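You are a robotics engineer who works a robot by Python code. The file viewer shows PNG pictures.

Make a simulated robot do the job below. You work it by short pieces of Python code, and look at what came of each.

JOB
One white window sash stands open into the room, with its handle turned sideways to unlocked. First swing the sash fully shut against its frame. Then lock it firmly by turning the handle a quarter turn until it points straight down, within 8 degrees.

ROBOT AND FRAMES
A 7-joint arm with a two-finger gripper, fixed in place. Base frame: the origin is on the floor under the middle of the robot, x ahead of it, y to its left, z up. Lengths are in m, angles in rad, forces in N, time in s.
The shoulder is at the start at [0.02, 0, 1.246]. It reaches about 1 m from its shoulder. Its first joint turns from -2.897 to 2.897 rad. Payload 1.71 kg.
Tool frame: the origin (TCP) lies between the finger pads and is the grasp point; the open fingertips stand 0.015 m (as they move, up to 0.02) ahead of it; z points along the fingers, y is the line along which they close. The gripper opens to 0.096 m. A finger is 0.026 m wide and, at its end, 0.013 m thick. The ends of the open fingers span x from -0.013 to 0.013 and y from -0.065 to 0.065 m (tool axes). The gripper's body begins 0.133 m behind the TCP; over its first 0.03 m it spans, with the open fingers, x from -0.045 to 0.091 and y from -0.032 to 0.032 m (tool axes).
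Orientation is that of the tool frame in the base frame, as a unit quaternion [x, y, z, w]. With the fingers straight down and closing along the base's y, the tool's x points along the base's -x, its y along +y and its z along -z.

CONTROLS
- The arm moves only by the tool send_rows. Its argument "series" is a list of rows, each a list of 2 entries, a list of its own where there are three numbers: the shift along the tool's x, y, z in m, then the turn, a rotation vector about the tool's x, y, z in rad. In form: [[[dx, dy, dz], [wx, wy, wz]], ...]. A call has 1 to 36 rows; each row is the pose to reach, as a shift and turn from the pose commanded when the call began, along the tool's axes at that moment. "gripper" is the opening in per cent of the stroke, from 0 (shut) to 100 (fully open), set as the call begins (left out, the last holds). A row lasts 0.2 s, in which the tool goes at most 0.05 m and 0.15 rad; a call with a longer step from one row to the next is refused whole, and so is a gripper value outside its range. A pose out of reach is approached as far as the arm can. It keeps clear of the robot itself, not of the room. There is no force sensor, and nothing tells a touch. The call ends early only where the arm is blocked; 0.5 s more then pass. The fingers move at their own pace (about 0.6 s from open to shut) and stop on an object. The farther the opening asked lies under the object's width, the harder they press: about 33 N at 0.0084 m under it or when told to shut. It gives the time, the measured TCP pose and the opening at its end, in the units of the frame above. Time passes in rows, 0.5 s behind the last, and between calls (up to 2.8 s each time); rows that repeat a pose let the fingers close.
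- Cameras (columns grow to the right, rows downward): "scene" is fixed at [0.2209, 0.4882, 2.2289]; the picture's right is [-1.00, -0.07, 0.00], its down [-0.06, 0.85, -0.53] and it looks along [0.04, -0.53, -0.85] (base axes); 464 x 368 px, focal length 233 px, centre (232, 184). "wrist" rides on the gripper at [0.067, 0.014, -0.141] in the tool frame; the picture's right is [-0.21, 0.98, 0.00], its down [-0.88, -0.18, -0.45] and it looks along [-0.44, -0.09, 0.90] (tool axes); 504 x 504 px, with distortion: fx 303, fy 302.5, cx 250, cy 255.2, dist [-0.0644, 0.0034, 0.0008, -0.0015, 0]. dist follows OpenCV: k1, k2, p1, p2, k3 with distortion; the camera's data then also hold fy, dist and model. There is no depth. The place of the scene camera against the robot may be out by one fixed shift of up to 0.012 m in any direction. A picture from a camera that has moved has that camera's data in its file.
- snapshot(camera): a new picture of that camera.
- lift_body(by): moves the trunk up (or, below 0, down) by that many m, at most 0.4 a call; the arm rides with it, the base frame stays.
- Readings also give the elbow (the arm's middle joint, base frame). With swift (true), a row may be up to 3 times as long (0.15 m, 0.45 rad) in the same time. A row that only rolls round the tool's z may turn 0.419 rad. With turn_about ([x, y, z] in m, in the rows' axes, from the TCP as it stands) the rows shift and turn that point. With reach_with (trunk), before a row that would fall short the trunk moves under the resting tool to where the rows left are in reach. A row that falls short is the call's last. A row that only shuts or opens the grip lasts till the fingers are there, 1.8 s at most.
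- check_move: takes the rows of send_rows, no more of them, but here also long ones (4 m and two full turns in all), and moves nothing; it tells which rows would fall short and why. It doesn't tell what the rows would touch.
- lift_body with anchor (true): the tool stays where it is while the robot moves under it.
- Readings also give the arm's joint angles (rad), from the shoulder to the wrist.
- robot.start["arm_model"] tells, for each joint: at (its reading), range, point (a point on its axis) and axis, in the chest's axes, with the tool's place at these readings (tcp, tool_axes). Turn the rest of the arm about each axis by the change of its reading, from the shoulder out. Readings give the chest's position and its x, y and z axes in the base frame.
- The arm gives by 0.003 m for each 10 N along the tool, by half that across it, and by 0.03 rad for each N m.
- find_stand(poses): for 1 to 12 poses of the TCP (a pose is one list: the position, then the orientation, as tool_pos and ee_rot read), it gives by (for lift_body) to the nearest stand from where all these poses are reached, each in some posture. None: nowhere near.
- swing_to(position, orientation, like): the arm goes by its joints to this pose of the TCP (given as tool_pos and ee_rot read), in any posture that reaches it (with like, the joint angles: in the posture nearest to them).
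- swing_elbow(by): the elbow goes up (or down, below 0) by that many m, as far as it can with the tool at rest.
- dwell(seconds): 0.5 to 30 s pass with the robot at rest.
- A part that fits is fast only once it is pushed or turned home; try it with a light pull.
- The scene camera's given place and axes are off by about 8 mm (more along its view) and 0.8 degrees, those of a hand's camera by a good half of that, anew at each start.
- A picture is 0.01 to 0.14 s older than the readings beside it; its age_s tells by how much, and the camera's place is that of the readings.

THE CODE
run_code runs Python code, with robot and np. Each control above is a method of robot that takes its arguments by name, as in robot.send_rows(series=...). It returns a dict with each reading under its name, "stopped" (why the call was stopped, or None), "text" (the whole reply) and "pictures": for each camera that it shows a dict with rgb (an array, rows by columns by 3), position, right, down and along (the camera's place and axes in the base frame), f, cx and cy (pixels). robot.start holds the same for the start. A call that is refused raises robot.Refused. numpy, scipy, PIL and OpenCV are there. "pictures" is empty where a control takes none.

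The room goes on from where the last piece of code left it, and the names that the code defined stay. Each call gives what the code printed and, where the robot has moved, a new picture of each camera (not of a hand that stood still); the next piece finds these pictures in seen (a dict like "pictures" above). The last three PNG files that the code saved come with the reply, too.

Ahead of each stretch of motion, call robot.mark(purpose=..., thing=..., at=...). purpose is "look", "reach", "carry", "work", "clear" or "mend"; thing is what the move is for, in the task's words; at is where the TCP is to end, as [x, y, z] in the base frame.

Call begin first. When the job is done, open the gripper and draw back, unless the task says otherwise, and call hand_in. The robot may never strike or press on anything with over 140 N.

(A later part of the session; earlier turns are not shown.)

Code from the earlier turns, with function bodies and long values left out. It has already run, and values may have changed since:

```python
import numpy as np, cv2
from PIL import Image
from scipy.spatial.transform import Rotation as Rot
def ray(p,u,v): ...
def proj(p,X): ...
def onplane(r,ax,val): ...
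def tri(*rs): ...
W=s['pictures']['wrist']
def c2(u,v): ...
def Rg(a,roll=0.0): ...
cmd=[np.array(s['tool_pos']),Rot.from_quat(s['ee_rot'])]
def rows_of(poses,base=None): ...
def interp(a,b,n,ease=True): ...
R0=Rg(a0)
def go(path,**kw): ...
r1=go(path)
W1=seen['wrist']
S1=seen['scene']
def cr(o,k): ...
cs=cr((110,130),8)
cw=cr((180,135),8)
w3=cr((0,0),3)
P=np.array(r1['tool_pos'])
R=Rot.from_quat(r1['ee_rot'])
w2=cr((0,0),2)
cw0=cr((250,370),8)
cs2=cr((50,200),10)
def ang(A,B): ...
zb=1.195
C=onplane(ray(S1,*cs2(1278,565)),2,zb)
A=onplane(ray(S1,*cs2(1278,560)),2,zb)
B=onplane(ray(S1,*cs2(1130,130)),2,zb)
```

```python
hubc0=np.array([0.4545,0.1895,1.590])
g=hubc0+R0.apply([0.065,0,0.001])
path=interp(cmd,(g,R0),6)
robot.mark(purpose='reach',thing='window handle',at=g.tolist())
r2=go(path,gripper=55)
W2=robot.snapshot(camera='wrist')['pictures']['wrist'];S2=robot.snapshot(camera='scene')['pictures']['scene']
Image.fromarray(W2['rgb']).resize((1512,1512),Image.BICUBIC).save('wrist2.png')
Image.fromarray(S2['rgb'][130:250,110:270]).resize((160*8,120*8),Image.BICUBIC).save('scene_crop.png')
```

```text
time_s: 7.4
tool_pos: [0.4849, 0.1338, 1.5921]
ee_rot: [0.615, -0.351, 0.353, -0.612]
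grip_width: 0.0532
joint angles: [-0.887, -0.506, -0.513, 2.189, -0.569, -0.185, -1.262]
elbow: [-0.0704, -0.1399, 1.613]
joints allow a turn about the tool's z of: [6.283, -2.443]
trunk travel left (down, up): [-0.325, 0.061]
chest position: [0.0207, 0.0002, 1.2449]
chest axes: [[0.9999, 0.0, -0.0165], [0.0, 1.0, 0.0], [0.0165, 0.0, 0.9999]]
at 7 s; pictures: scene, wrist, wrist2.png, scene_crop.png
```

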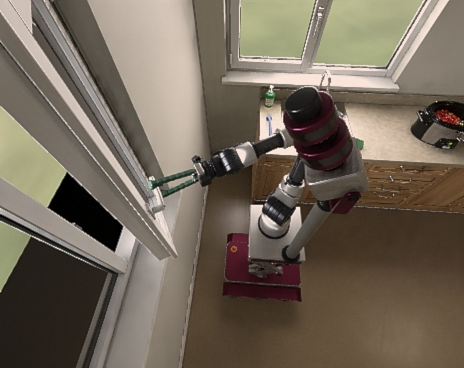

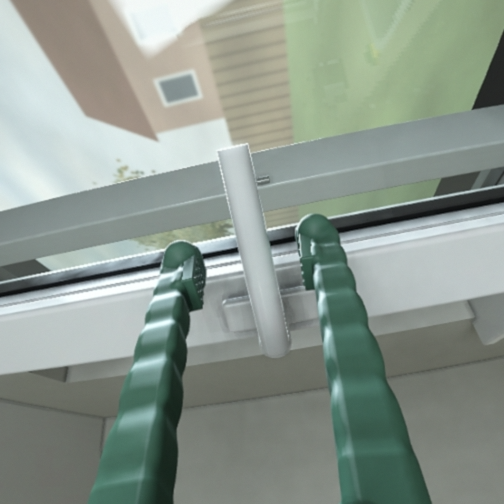

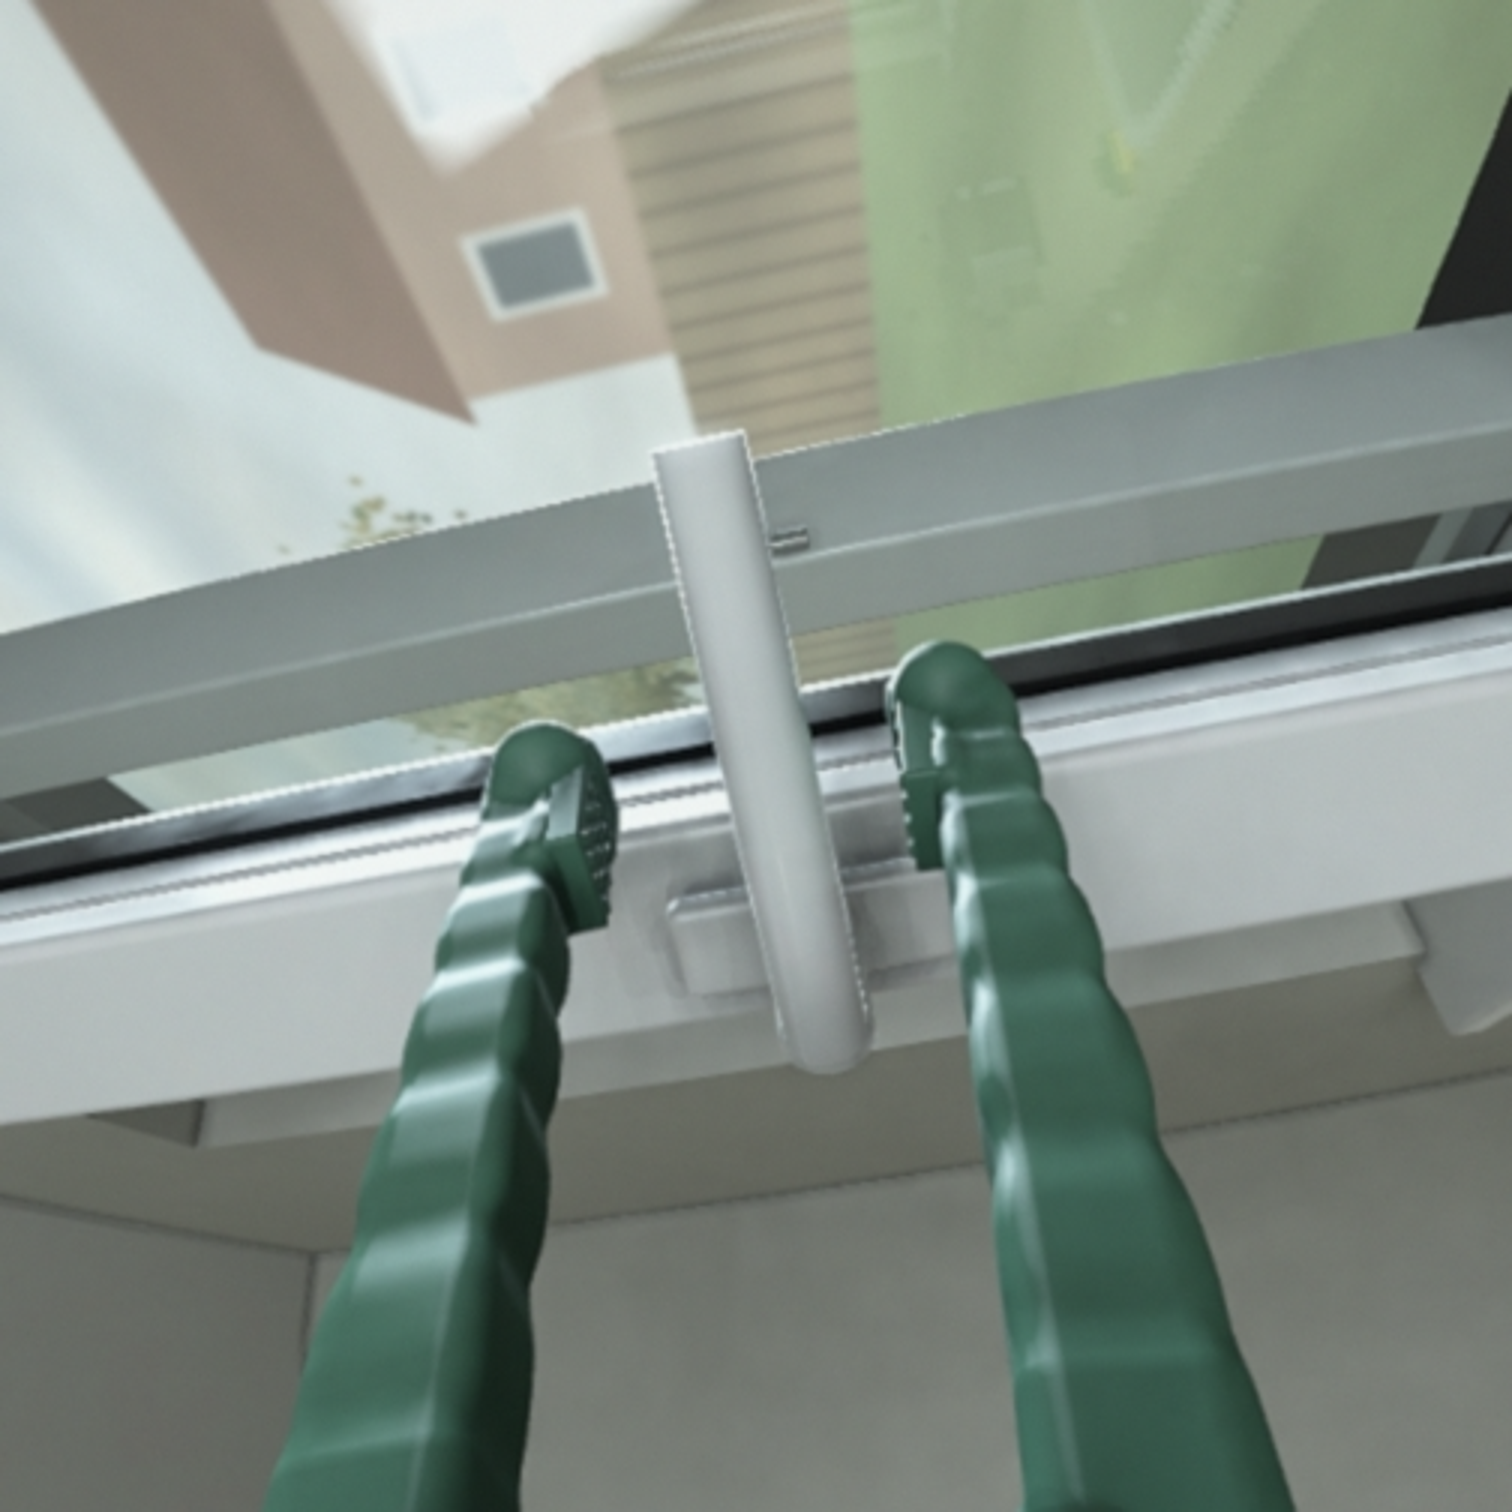

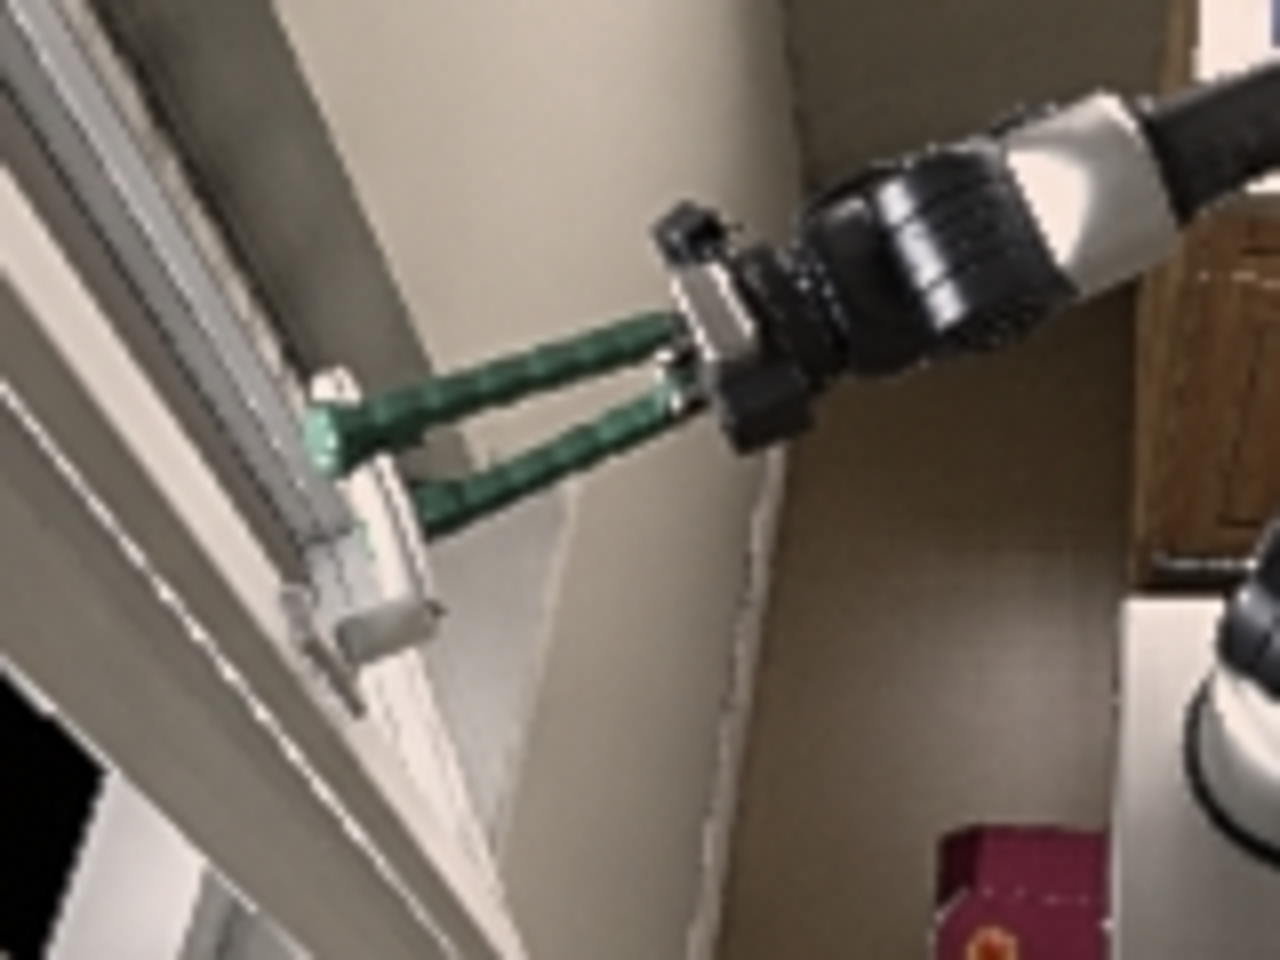

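```python
P2=np.array(r2['tool_pos']);R2=Rot.from_quat(r2['ee_rot'])
tl=lambda X:R2.inv().apply(X-P2)
for nm,a,b,c in [('tip',(342,122),(700,443),(330,375)),('hubend',(570,1118),(826,1028),(432,615)),('ros corner',(312,950),(672,908),None),('ros corner2',(345,1112),(685,992),None)]:
    rs=[ray(W1,*cw(*a)),ray(W2,*w3(*b))]
    X,e=tri(*rs);print(nm,X,e,tl(X))
    if c:
        X,e=tri(*rs,ray(S2,*cs(*c)));print('   +scene',X,e,tl(X))
print(proj(W2,P2)*3, (R0.inv()*R2).as_rotvec(), tl(cmd[0]))
Image.fromarray(W2['rgb'][250:380,200:340]).resize((140*9,130*9),Image.BICUBIC).save('wcrop.png')
```

```text
tip [0.4753 0.0615 1.5838] [0.0013, 0.0013] [ 0.0576  0.0086 -0.0447]
   +scene [0.5134 0.0864 1.5897] [0.0032, 0.0029, 0.0052] [0.0553 0.0026 0.0007]
hubend [0.4596 0.2014 1.59  ] [0.0016, 0.0016] [-0.0711  0.0017  0.0123]
   +scene [0.4522 0.1859 1.5885] [0.0023, 0.0029, 0.0011] [-0.0615  0.0034 -0.0019]
ros corner [0.5009 0.2134 1.6252] [0.0013, 0.0013] [-0.0605 -0.0335  0.0539]
ros corner2 [0.4849 0.2317 1.6266] [0.0007, 0.0007] [-0.0843 -0.035   0.0493]
[740.8768 771.9509] [-0.0023 -0.0054 -0.0046] [0.0016 0.0021 0.0025]
at 7 s; pictures: wcrop.png
```

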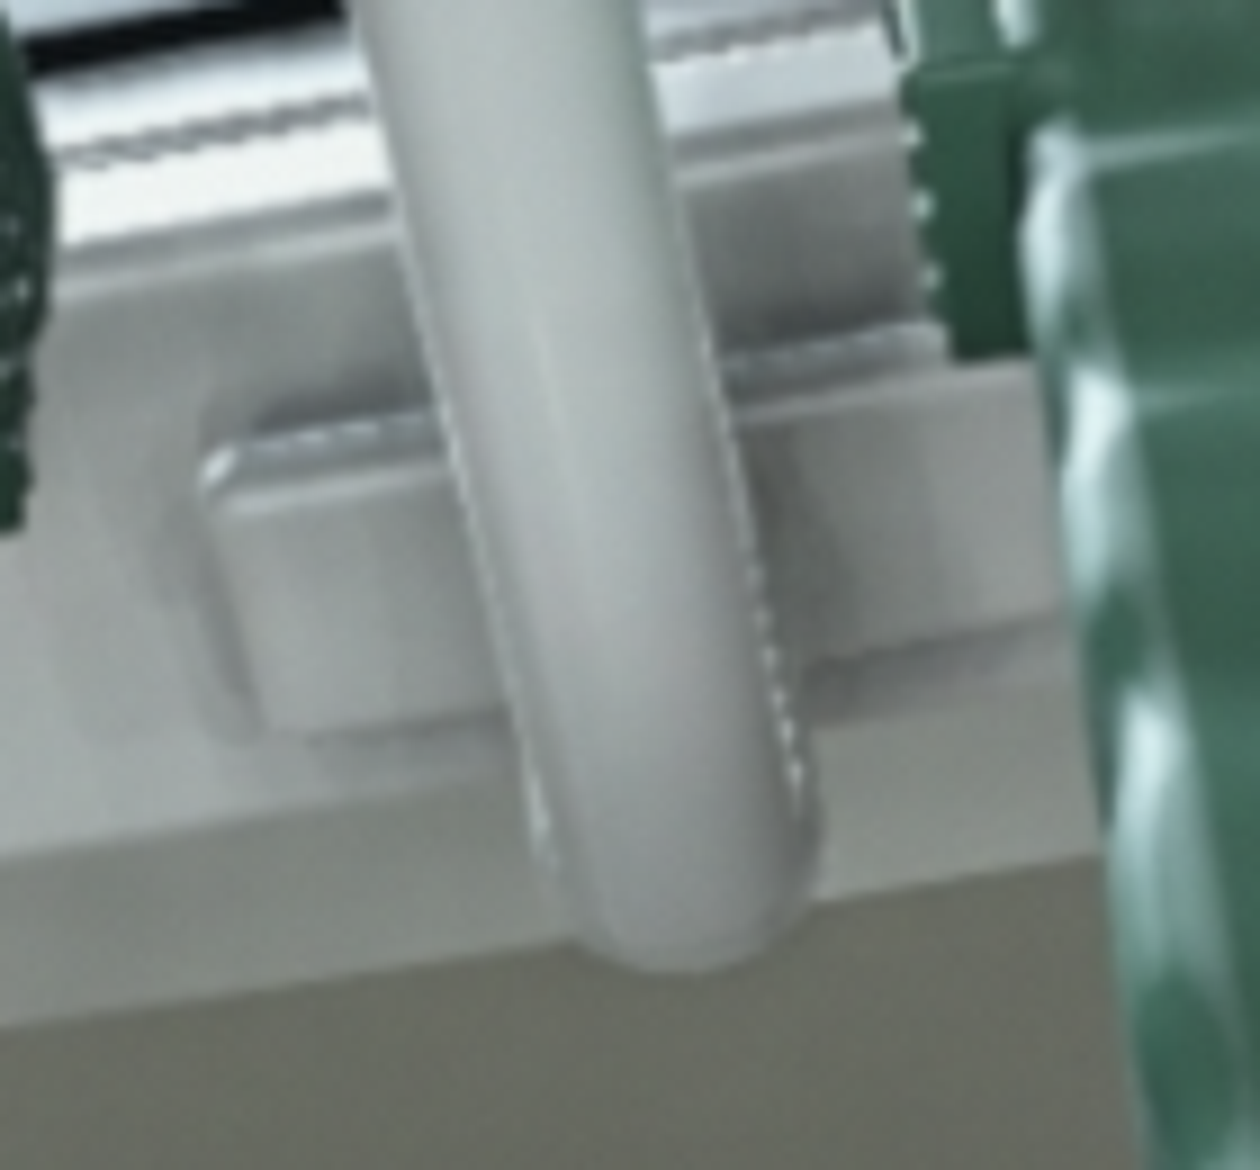

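```python
g2=cmd[0]+R0.apply([0,0.002,0.002])
robot.mark(purpose='reach',thing='window handle',at=g2.tolist())
r3=go([(g2,R0)]*3,gripper=0)
W3=robot.snapshot(camera='wrist')['pictures']['wrist'];S3=robot.snapshot(camera='scene')['pictures']['scene']
Image.fromarray(W3['rgb']).resize((1512,1512),Image.BICUBIC).save('wrist2.png')
Image.fromarray(S3['rgb'][130:250,110:270]).resize((160*8,120*8),Image.BICUBIC).save('scene_crop.png')
print(cmd[0])
```

```text
time_s: 8.1
tool_pos: [0.4865, 0.1358, 1.5872]
ee_rot: [0.615, -0.352, 0.353, -0.611]
grip_width: 0.0137
joint angles: [-0.876, -0.497, -0.51, 2.196, -0.56, -0.199, -1.265]
elbow: [-0.0674, -0.1373, 1.6156]
joints allow a turn about the tool's z of: [6.283, -2.443]
trunk travel left (down, up): [-0.325, 0.061]
chest position: [0.0205, 0.0005, 1.2449]
chest axes: [[0.9999, 0.0, -0.0164], [0.0, 1.0, -0.0002], [0.0164, 0.0002, 0.9999]]
[0.4896 0.1347 1.588 ]
at 8 s; pictures: scene, wrist, wrist2.png, scene_crop.png
```

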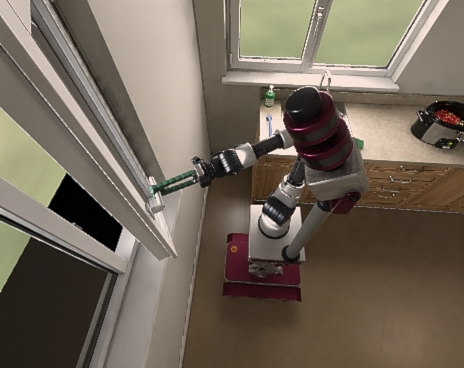

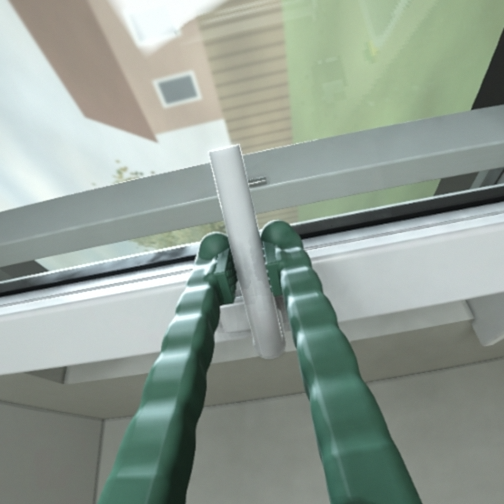

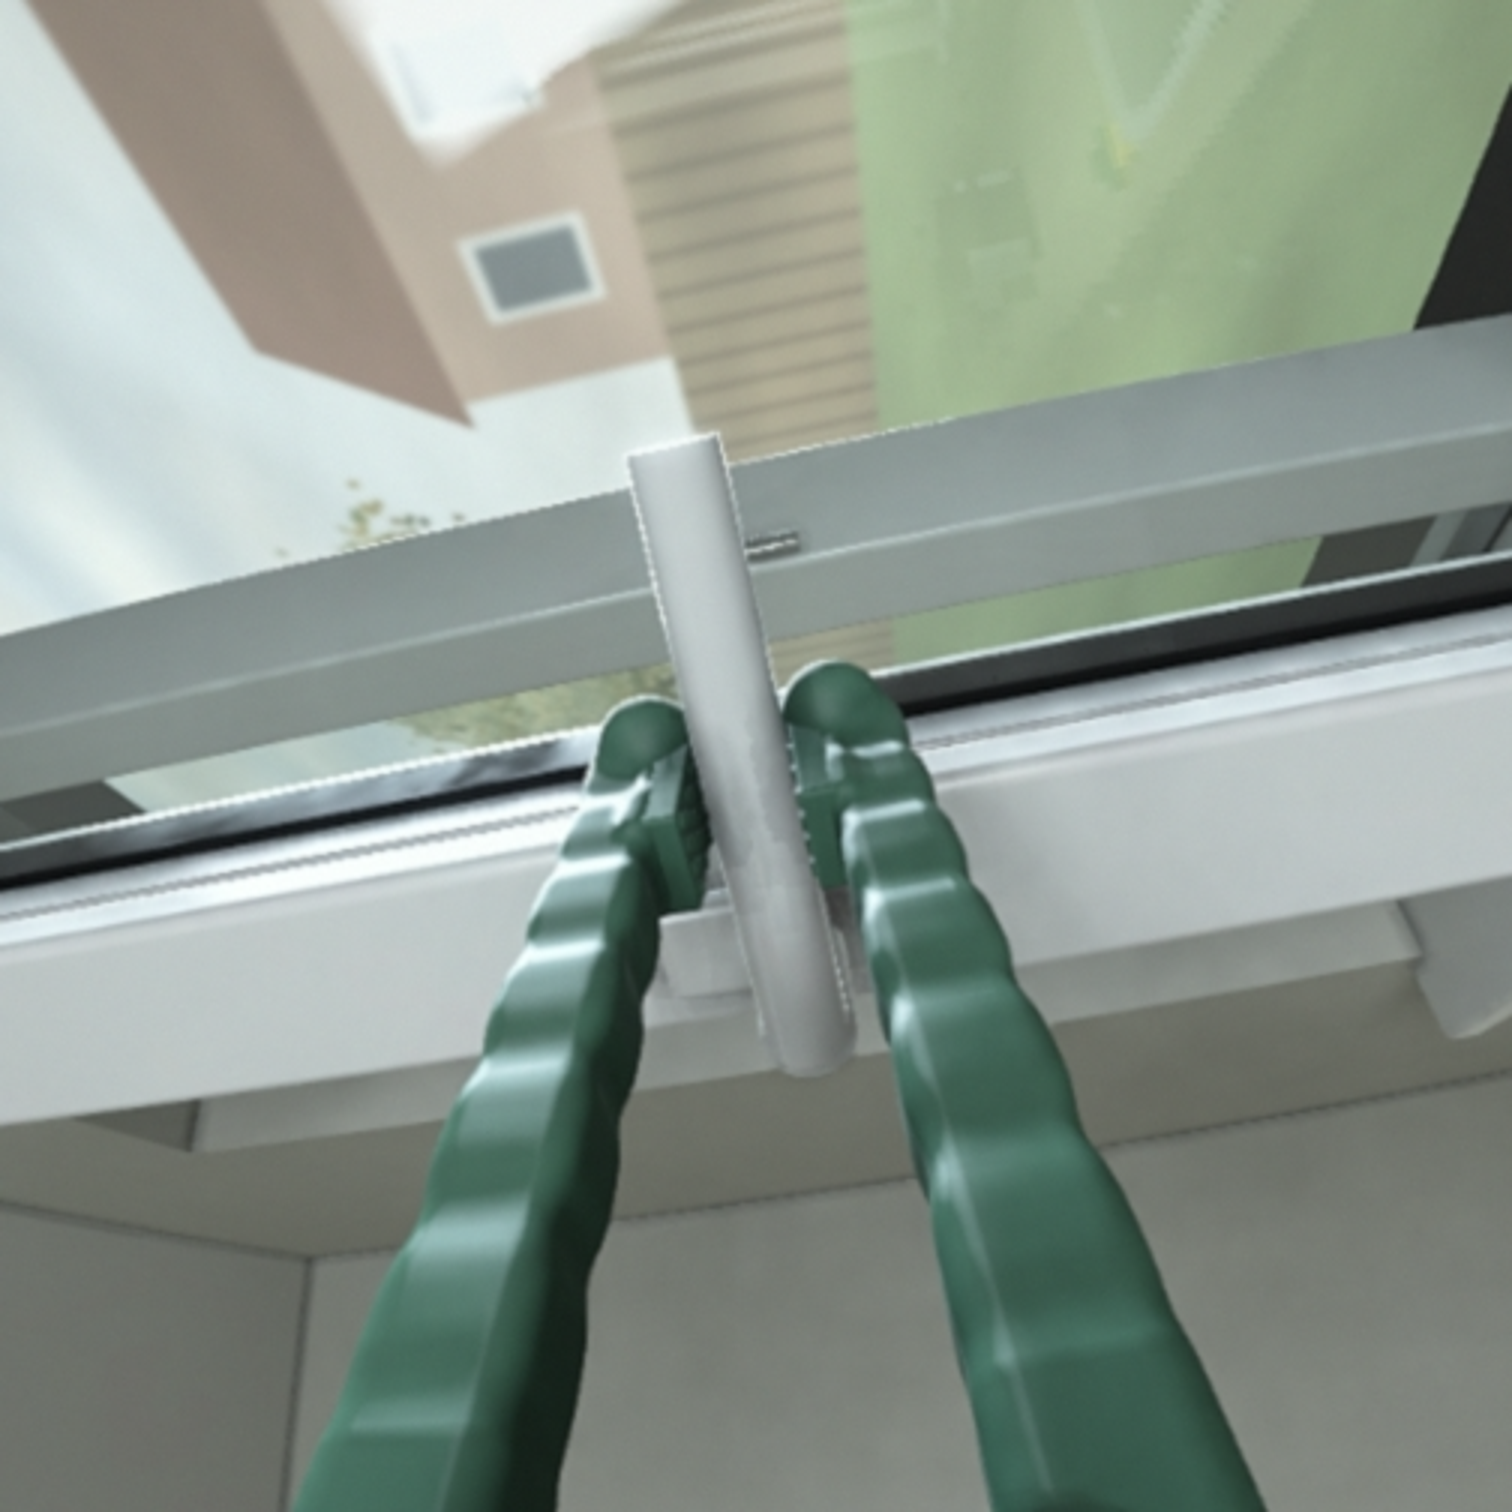

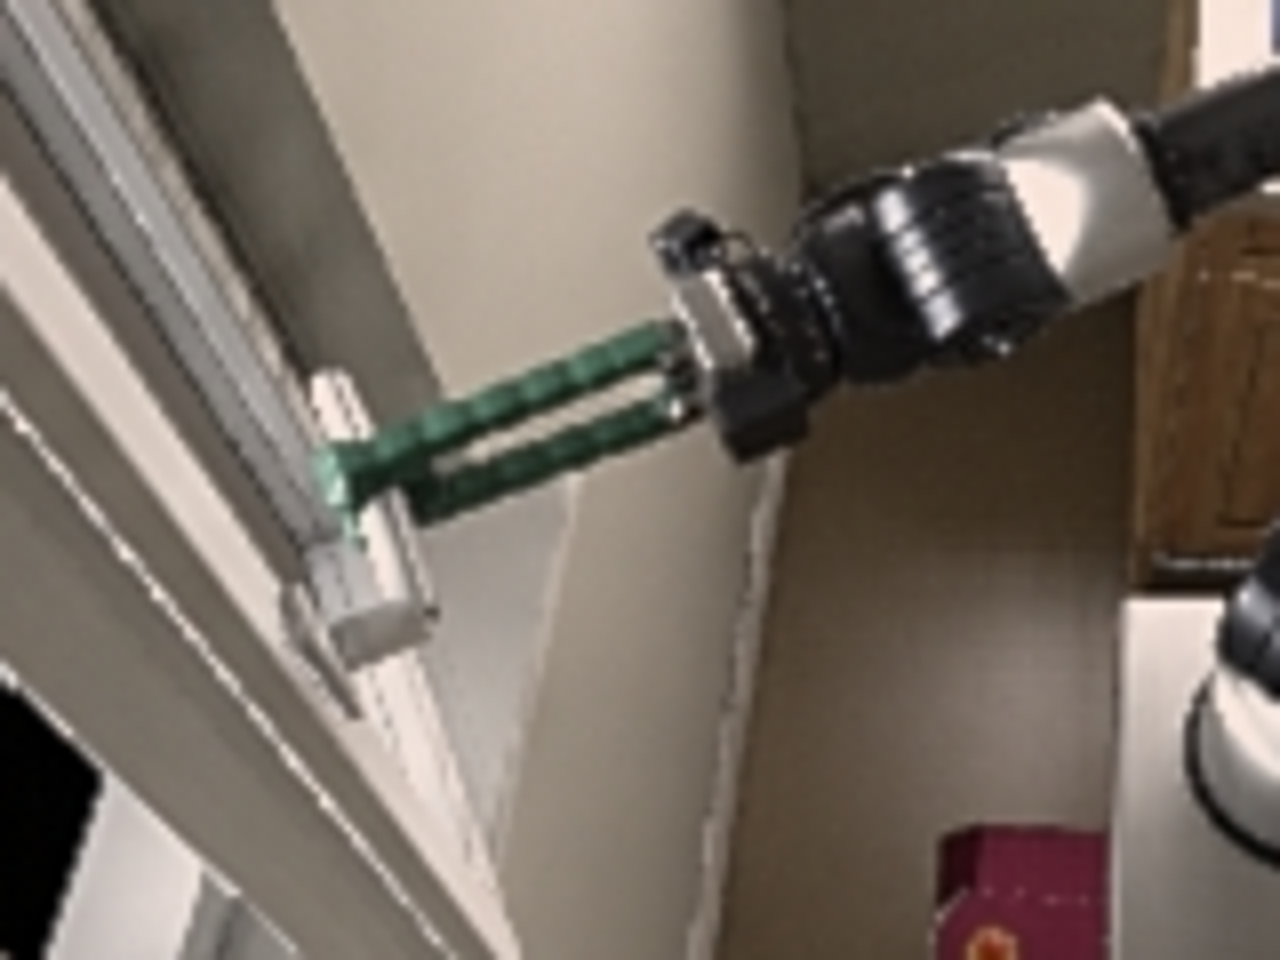

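```python
off=np.array([-0.003,0.0008,0])
H=np.array([0.655,-0.084,0])-off
gp,gR=cmd[0].copy(),cmd[1]
def sw(deg):
    Q=Rot.from_rotvec([0,0,-np.radians(deg)])
    return (H+Q.apply(gp-H),Q*gR)
degs=[1,3,6,9,12,15,18,21,23.5,25.5,27,28.2,29.2,30]
path=[sw(d) for d in degs]
robot.mark(purpose='work',thing='window sash',at=(path[-1][0]+off).tolist())
r4=go(path)
def rep(r):
    P=np.array(r['tool_pos']);R=Rot.from_quat(r['ee_rot'])
    print('pos err',P-cmd[0]-off,'rot err',(cmd[1].inv()*R).as_rotvec())
def shots():
    Wn=robot.snapshot(camera='wrist')['pictures']['wrist'];Sn=robot.snapshot(camera='scene')['pictures']['scene']
    Image.fromarray(Wn['rgb']).resize((1512,1512),Image.BICUBIC).save('wrist2.png')
    Image.fromarray(Sn['rgb'][160:300,30:200]).resize((170*8,140*8),Image.BICUBIC).save('scene_crop.png')
    return Wn,Sn
rep(r4);W4,S4=shots()
```

```text
time_s: 11.4
tool_pos: [0.6177, 0.1935, 1.5884]
ee_rot: [-0.5, 0.501, -0.5, 0.498]
grip_width: 0.0137
joint angles: [0.099, -0.014, 0.641, 1.855, 1.136, -0.606, -2.625]
elbow: [0.0492, 0.0231, 1.6506]
joints allow a turn about the tool's z of: [5.585, -0.349]
trunk travel left (down, up): [-0.325, 0.061]
chest position: [0.0203, -0.0001, 1.2458]
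chest axes: [[0.9999, 0.0, -0.016], [0.0, 1.0, -0.0011], [0.016, 0.0011, 0.9999]]
pos err [-0.0012  0.0032  0.0004] rot err [-0.003  0.003 -0.001]
at 11 s; pictures: scene, wrist, wrist2.png, scene_crop.png
```

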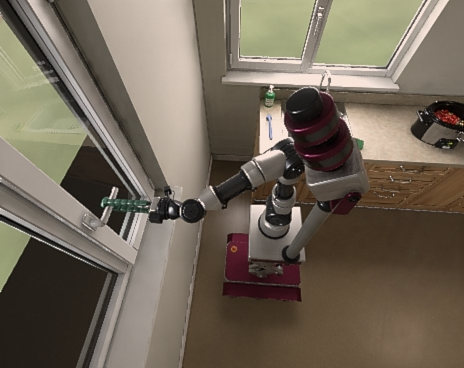

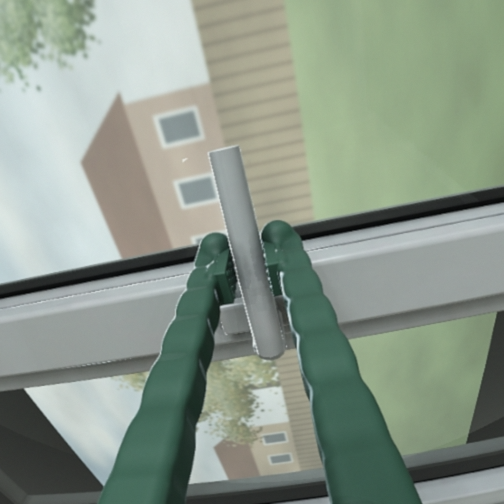

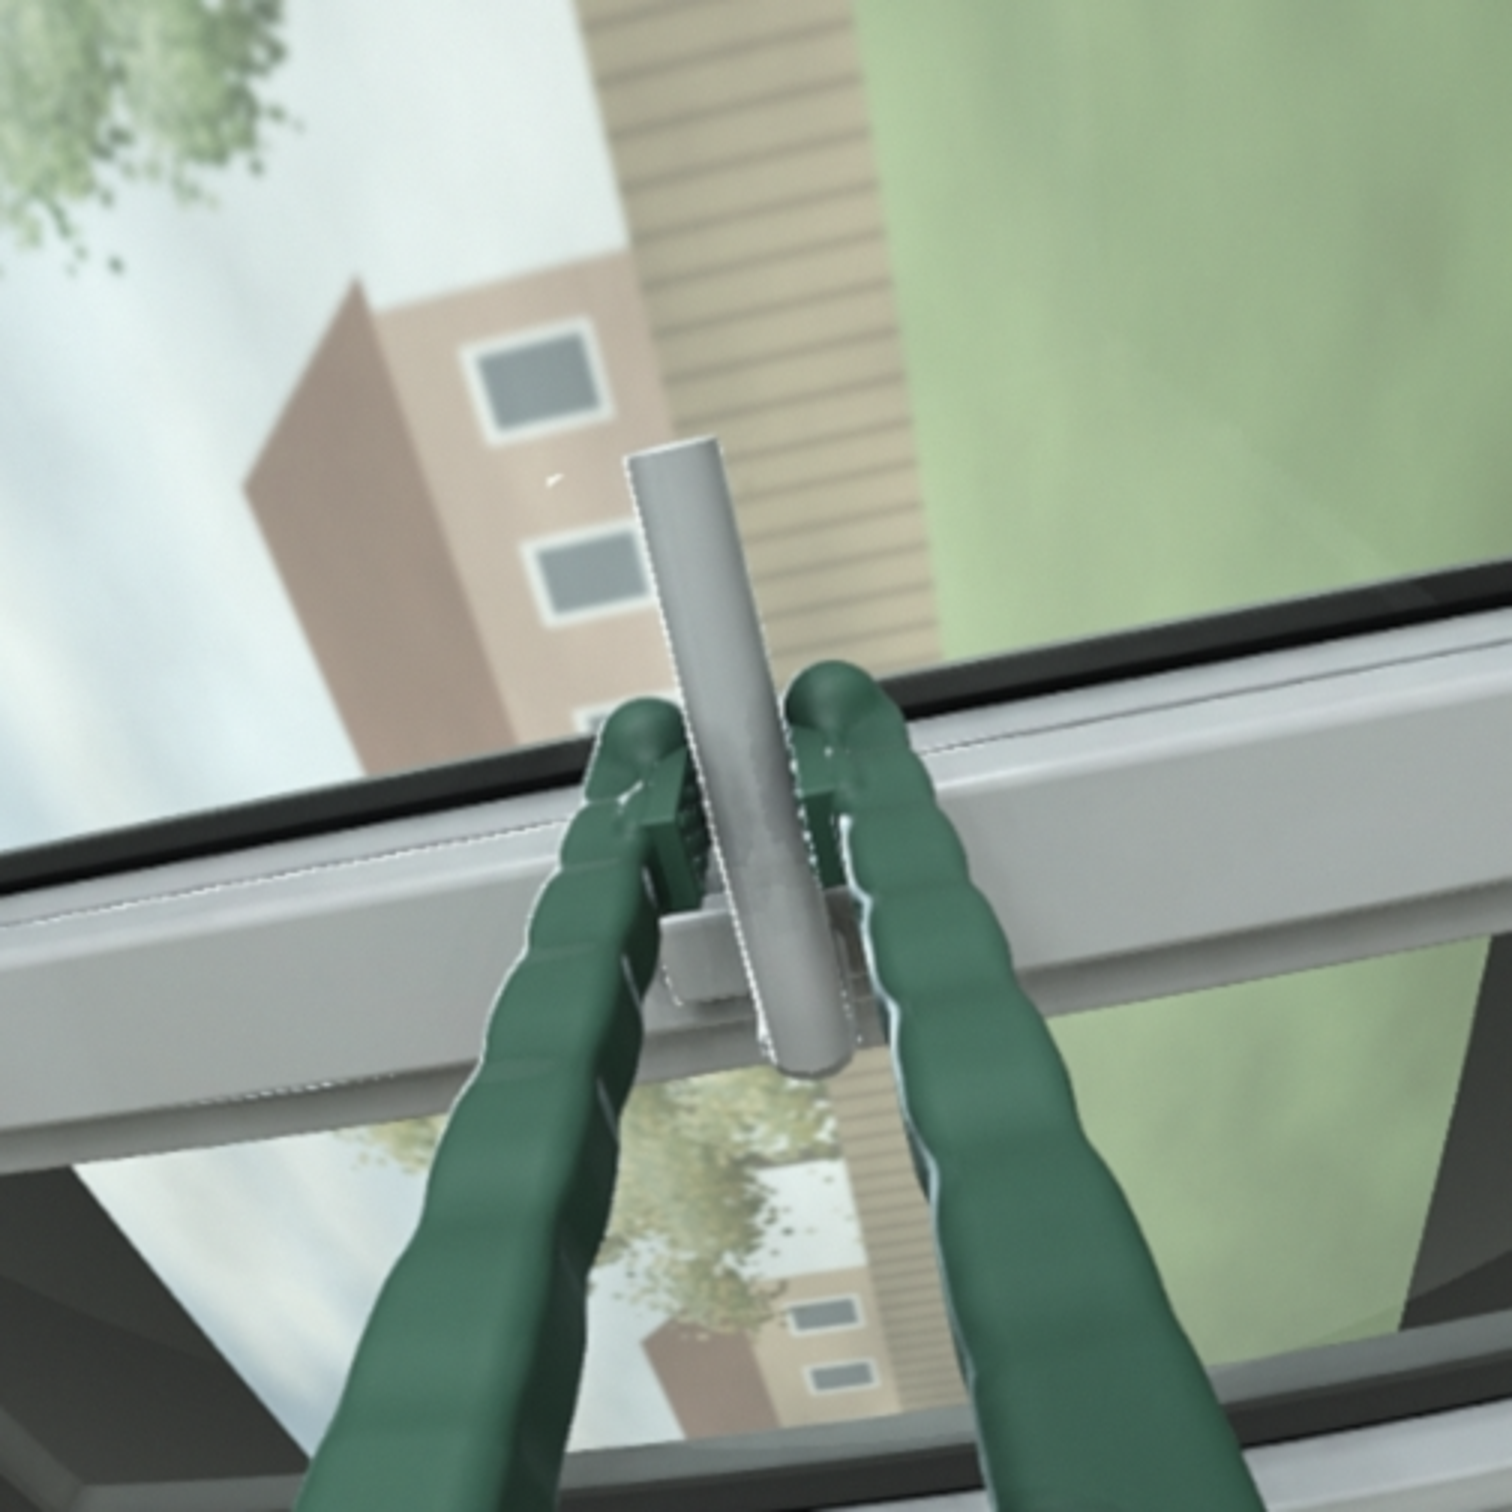

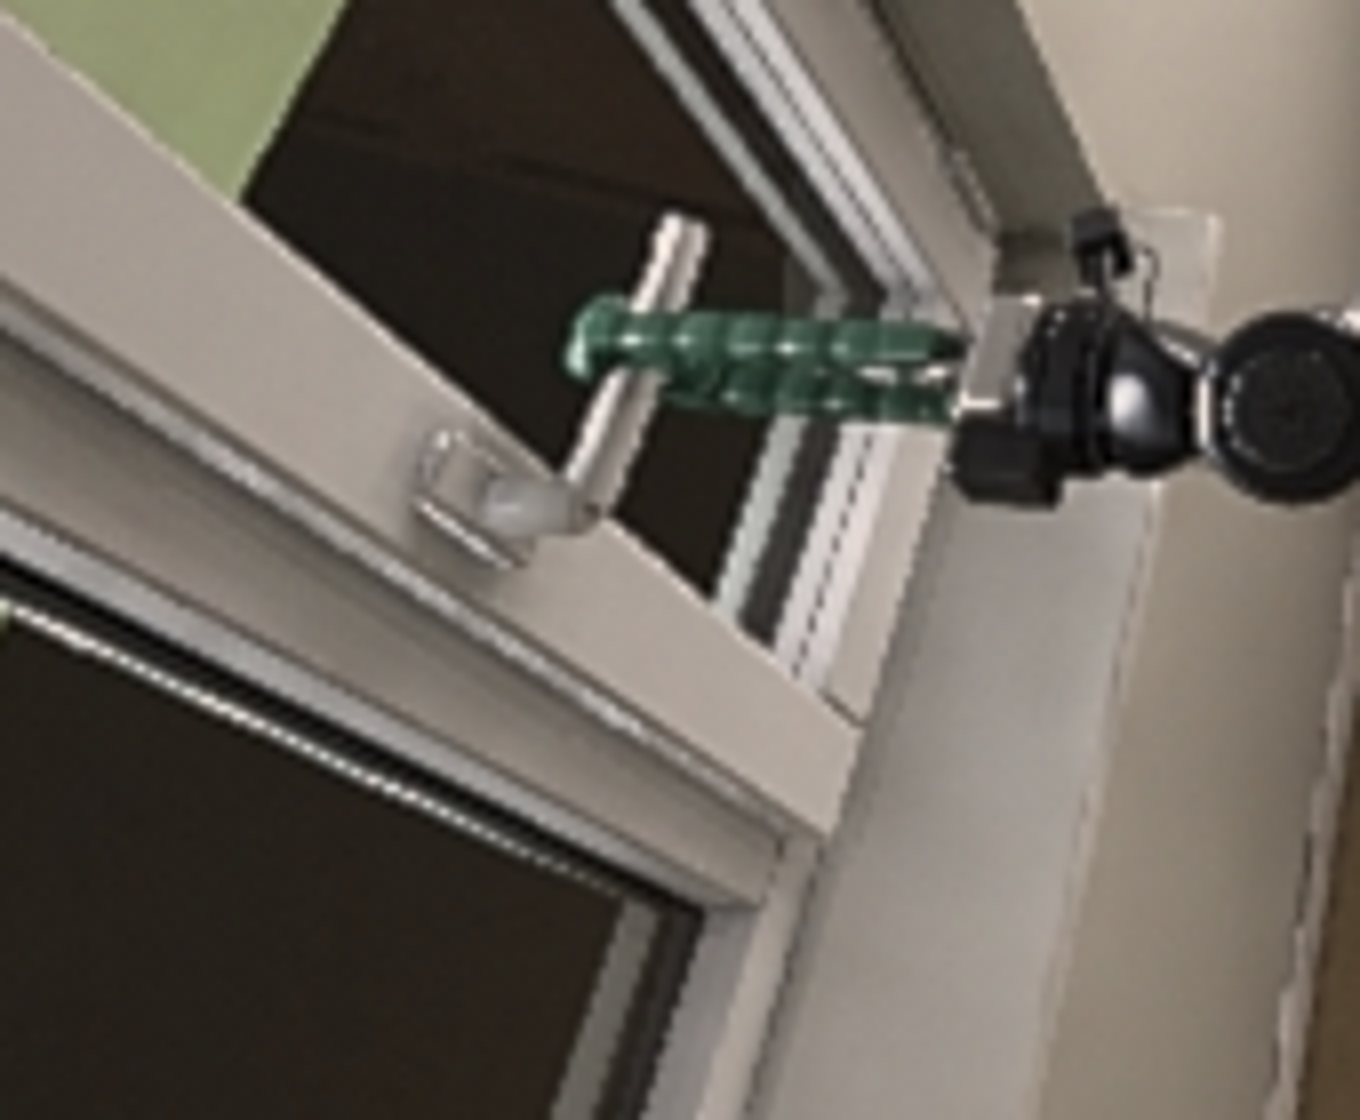

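```python
p0=cmd[0].copy();Rc=cmd[1]
path=[(p0+np.array([0.008,0.002,0])*t,Rc) for t in (0.4,0.75,1)]
robot.mark(purpose='work',thing='window sash',at=(path[-1][0]+off).tolist())
r5=go(path);rep(r5);W5,S5=shots()
```

```text
time_s: 12.0
tool_pos: [0.6177, 0.1935, 1.5884]
ee_rot: [0.5, -0.5, 0.501, -0.499]
grip_width: 0.0137
joint angles: [0.098, -0.003, 0.641, 1.85, 1.129, -0.613, -2.623]
elbow: [0.0523, 0.0227, 1.6505]
joints allow a turn about the tool's z of: [5.585, -0.349]
trunk travel left (down, up): [-0.325, 0.061]
chest position: [0.0178, 0.0009, 1.2458]
chest axes: [[0.9999, 0.0004, -0.0139], [-0.0004, 1.0, -0.0006], [0.0139, 0.0006, 0.9999]]
pos err [-0.0092  0.0012  0.0004] rot err [ 0.     0.002 -0.002]
at 12 s; pictures: scene, wrist, wrist2.png, scene_crop.png
```

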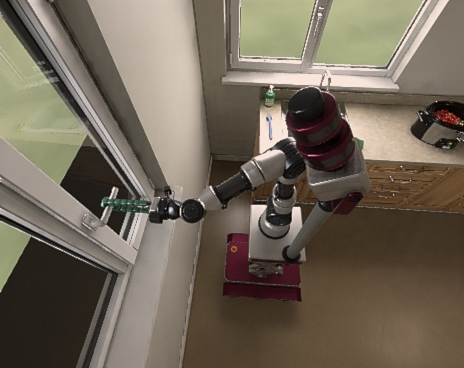

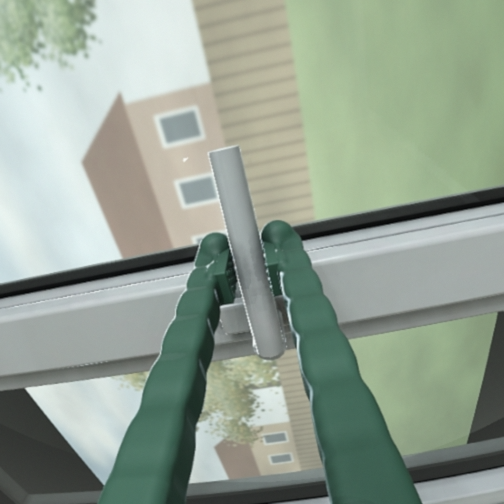

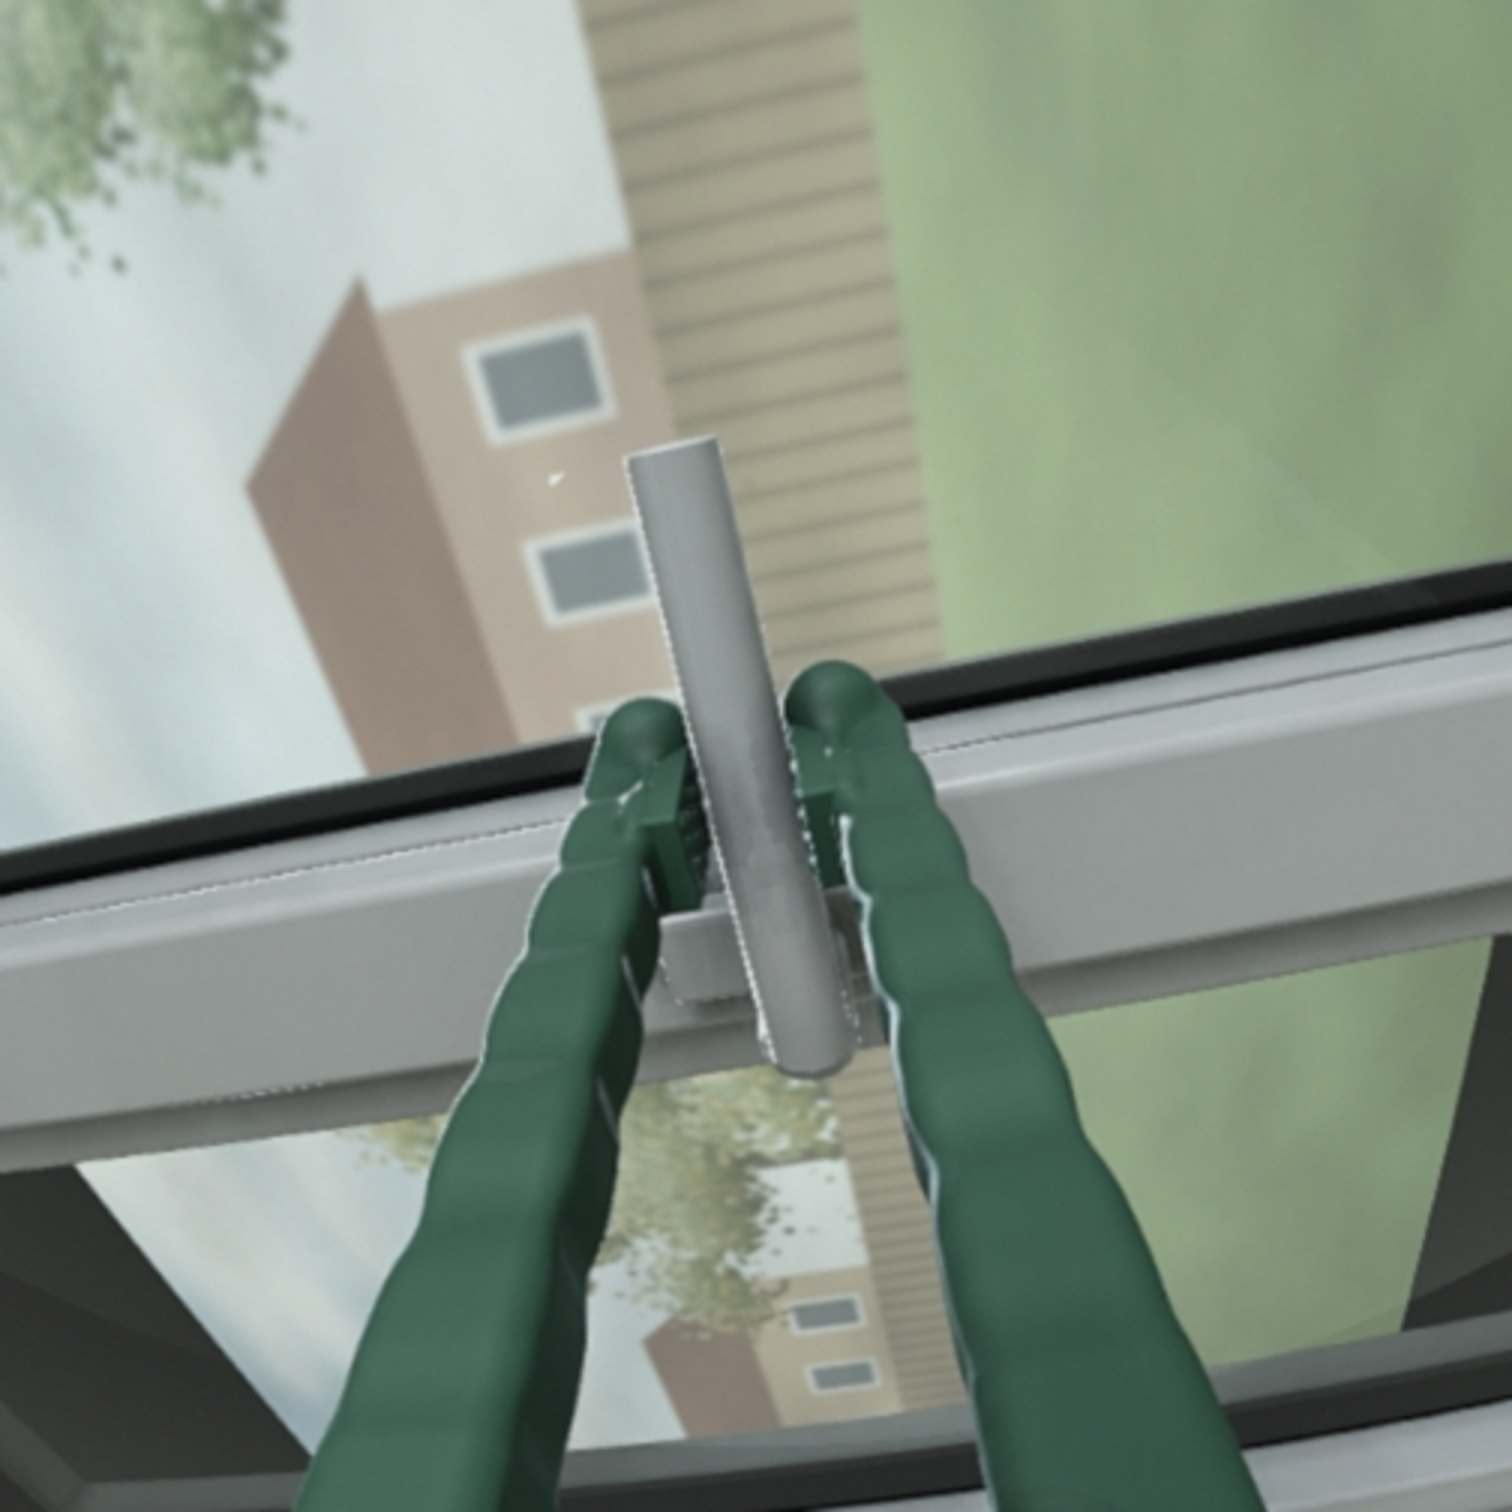

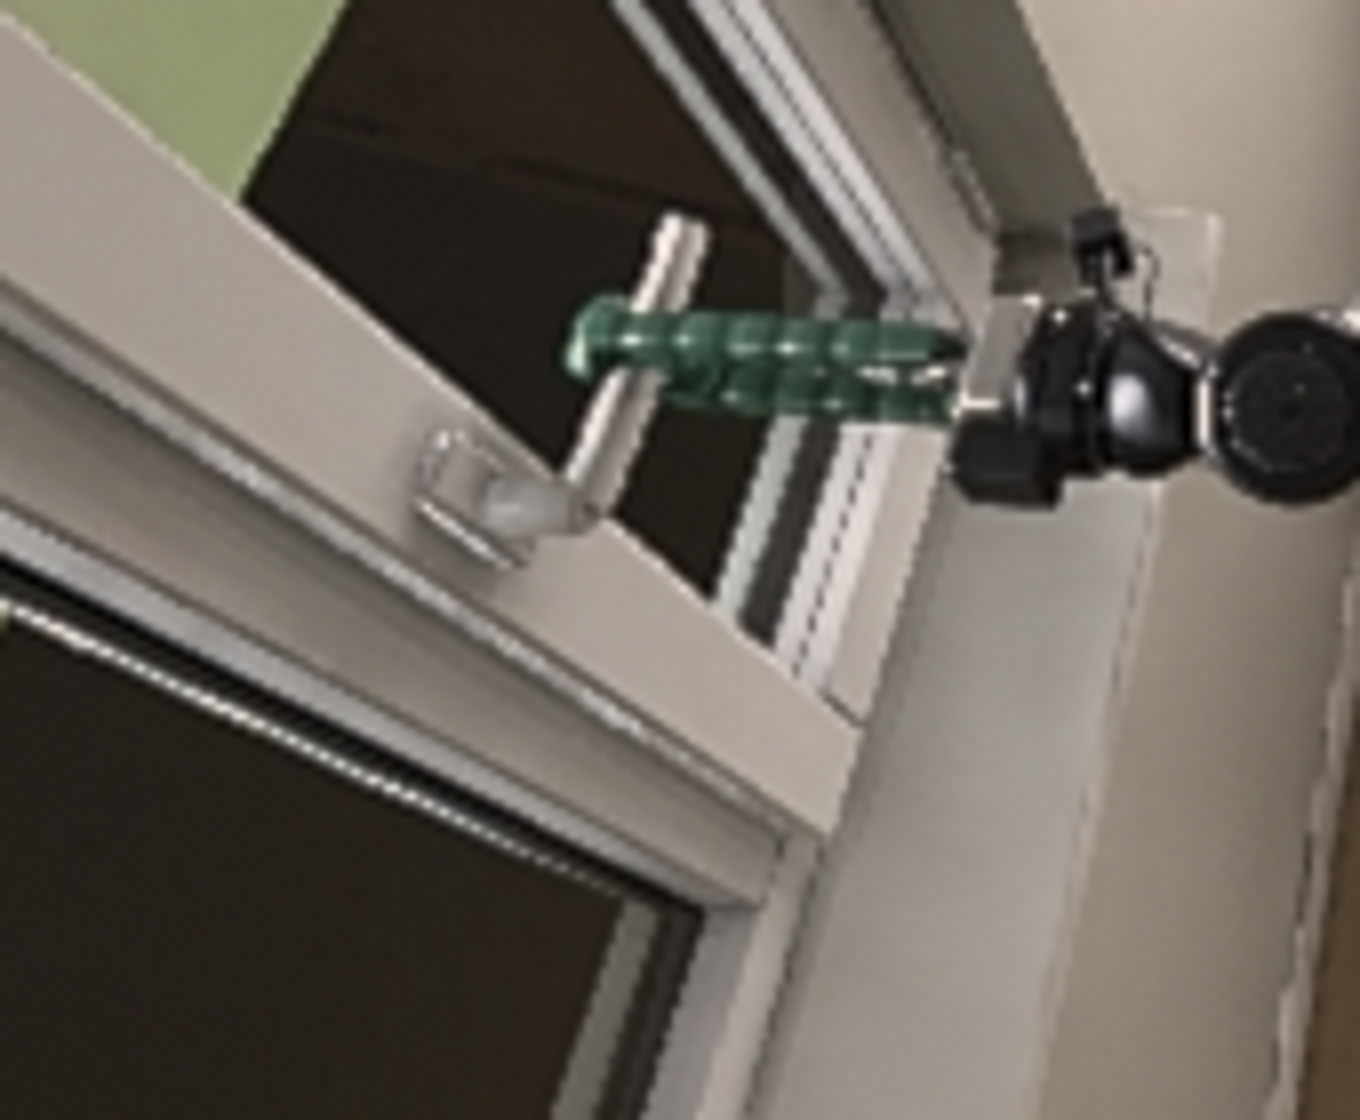

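```python
c3=cr((30,160),8)
A=onplane(ray(S5,*c3(828,835)),2,zb);B=onplane(ray(S5,*c3(945,460)),2,zb);C=onplane(ray(S5,*c3(998,245)),2,zb)
print(A,B,C,ang(B,A),ang(C,A))
A=onplane(ray(S5,*c3(1215,225)),2,1.162);B=onplane(ray(S5,*c3(1030,1110)),2,1.162);print('sill',A,B,ang(A,B))
P5=np.array(r5['tool_pos']);R5=Rot.from_quat(r5['ee_rot'])
for nm,b,c in [('hubend',(808,1032),(588,510)),('tip',(672,450),(683,218))]:
    X,e=tri(ray(W5,*w3(*b)),ray(S5,*c3(*c)));print(nm,X,e,R5.inv().apply(X-P5))
    for dz in(-0.008,-0.004,0):
        print('   ',dz,onplane(ray(W5,*w3(*b)),0,P5[0]+dz)-P5)
print('ros',onplane(ray(S5,*c3(478,500)),2,1.588),onplane(ray(S5,*c3(588,510)),2,1.588))
```

```text
[0.6624 0.2808 1.195 ] [0.656  0.0614 1.195 ] [ 0.6606 -0.0881  1.195 ] -1.6779197464427316 -0.27913645083248806
sill [ 0.5339 -0.1315  1.162 ] [0.5322 0.4026 1.162 ] 0.18026496722530963
hubend [0.6152 0.2527 1.5889] [0.0004, 0.0004] [-0.0591 -0.0006 -0.0026]
    -0.008 [-0.008   0.0545 -0.0003]
    -0.004 [-0.004   0.0582  0.0002]
    0 [0.     0.0619 0.0006]
tip [0.6185 0.136  1.5916] [0.0059, 0.0059] [ 0.0576 -0.0031  0.001 ]
    -0.008 [-0.008  -0.0533 -0.0007]
    -0.004 [-0.004  -0.0529 -0.0003]
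    0 [ 0.     -0.0525  0.0001]
ros [0.6578 0.2509 1.588 ] [0.616 0.252 1.588]
at 12 s; pictures: none, as the robot has not moved
```

```python
tp,tR=cmd[0].copy(),cmd[1]
Hh=np.array([tp[0],0.2532,1.5885])-off*[0,1,1]
def tn(deg,dx=0):
    Q=Rot.from_rotvec([np.radians(deg),0,0])
    return (Hh+Q.apply(tp-Hh)+np.array([dx,0,0]),Q*tR)
degs=[3,8,15,23,31,39,47,55,63,70,76,81,85,88,90]
path=[tn(d,-0.003*min(1,d/45)) for d in degs]
print(path[-1][0]+off, path[-1][1].as_matrix())
c=robot.check_move(series=rows_of(path));print(c['text'])
assert 'every row is in reach' in c['text']
robot.mark(purpose='work',thing='window handle',at=(path[-1][0]+off).tolist())
r6=go(path);rep(r6);W6,S6=shots()
```

```text
[0.6239 0.2537 1.5276] [[-0. -0.  1.]
 [-0.  1. -0.]
 [-1. -0. -0.]]
every row is in reach
time_s: 15.3
tool_pos: [0.6178, 0.2414, 1.5296]
ee_rot: [-0.001, 0.706, -0.018, 0.708]
grip_width: 0.0184
joint angles: [0.023, 0.22, 0.761, 1.843, 1.037, -0.901, -1.042]
elbow: [0.1332, 0.025, 1.6342]
joints allow a turn about the tool's z of: [5.585, -1.92]
trunk travel left (down, up): [-0.325, 0.061]
chest position: [-0.0038, -0.0028, 1.2458]
chest axes: [[1.0, -0.0002, 0.0032], [0.0002, 1.0, 0.0021], [-0.0032, -0.0021, 1.0]]
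pos err [-0.0061 -0.0123  0.002 ] rot err [ 0.024  -0.0028 -0.0269]
at 15 s; pictures: scene, wrist, wrist2.png, scene_crop.png
```

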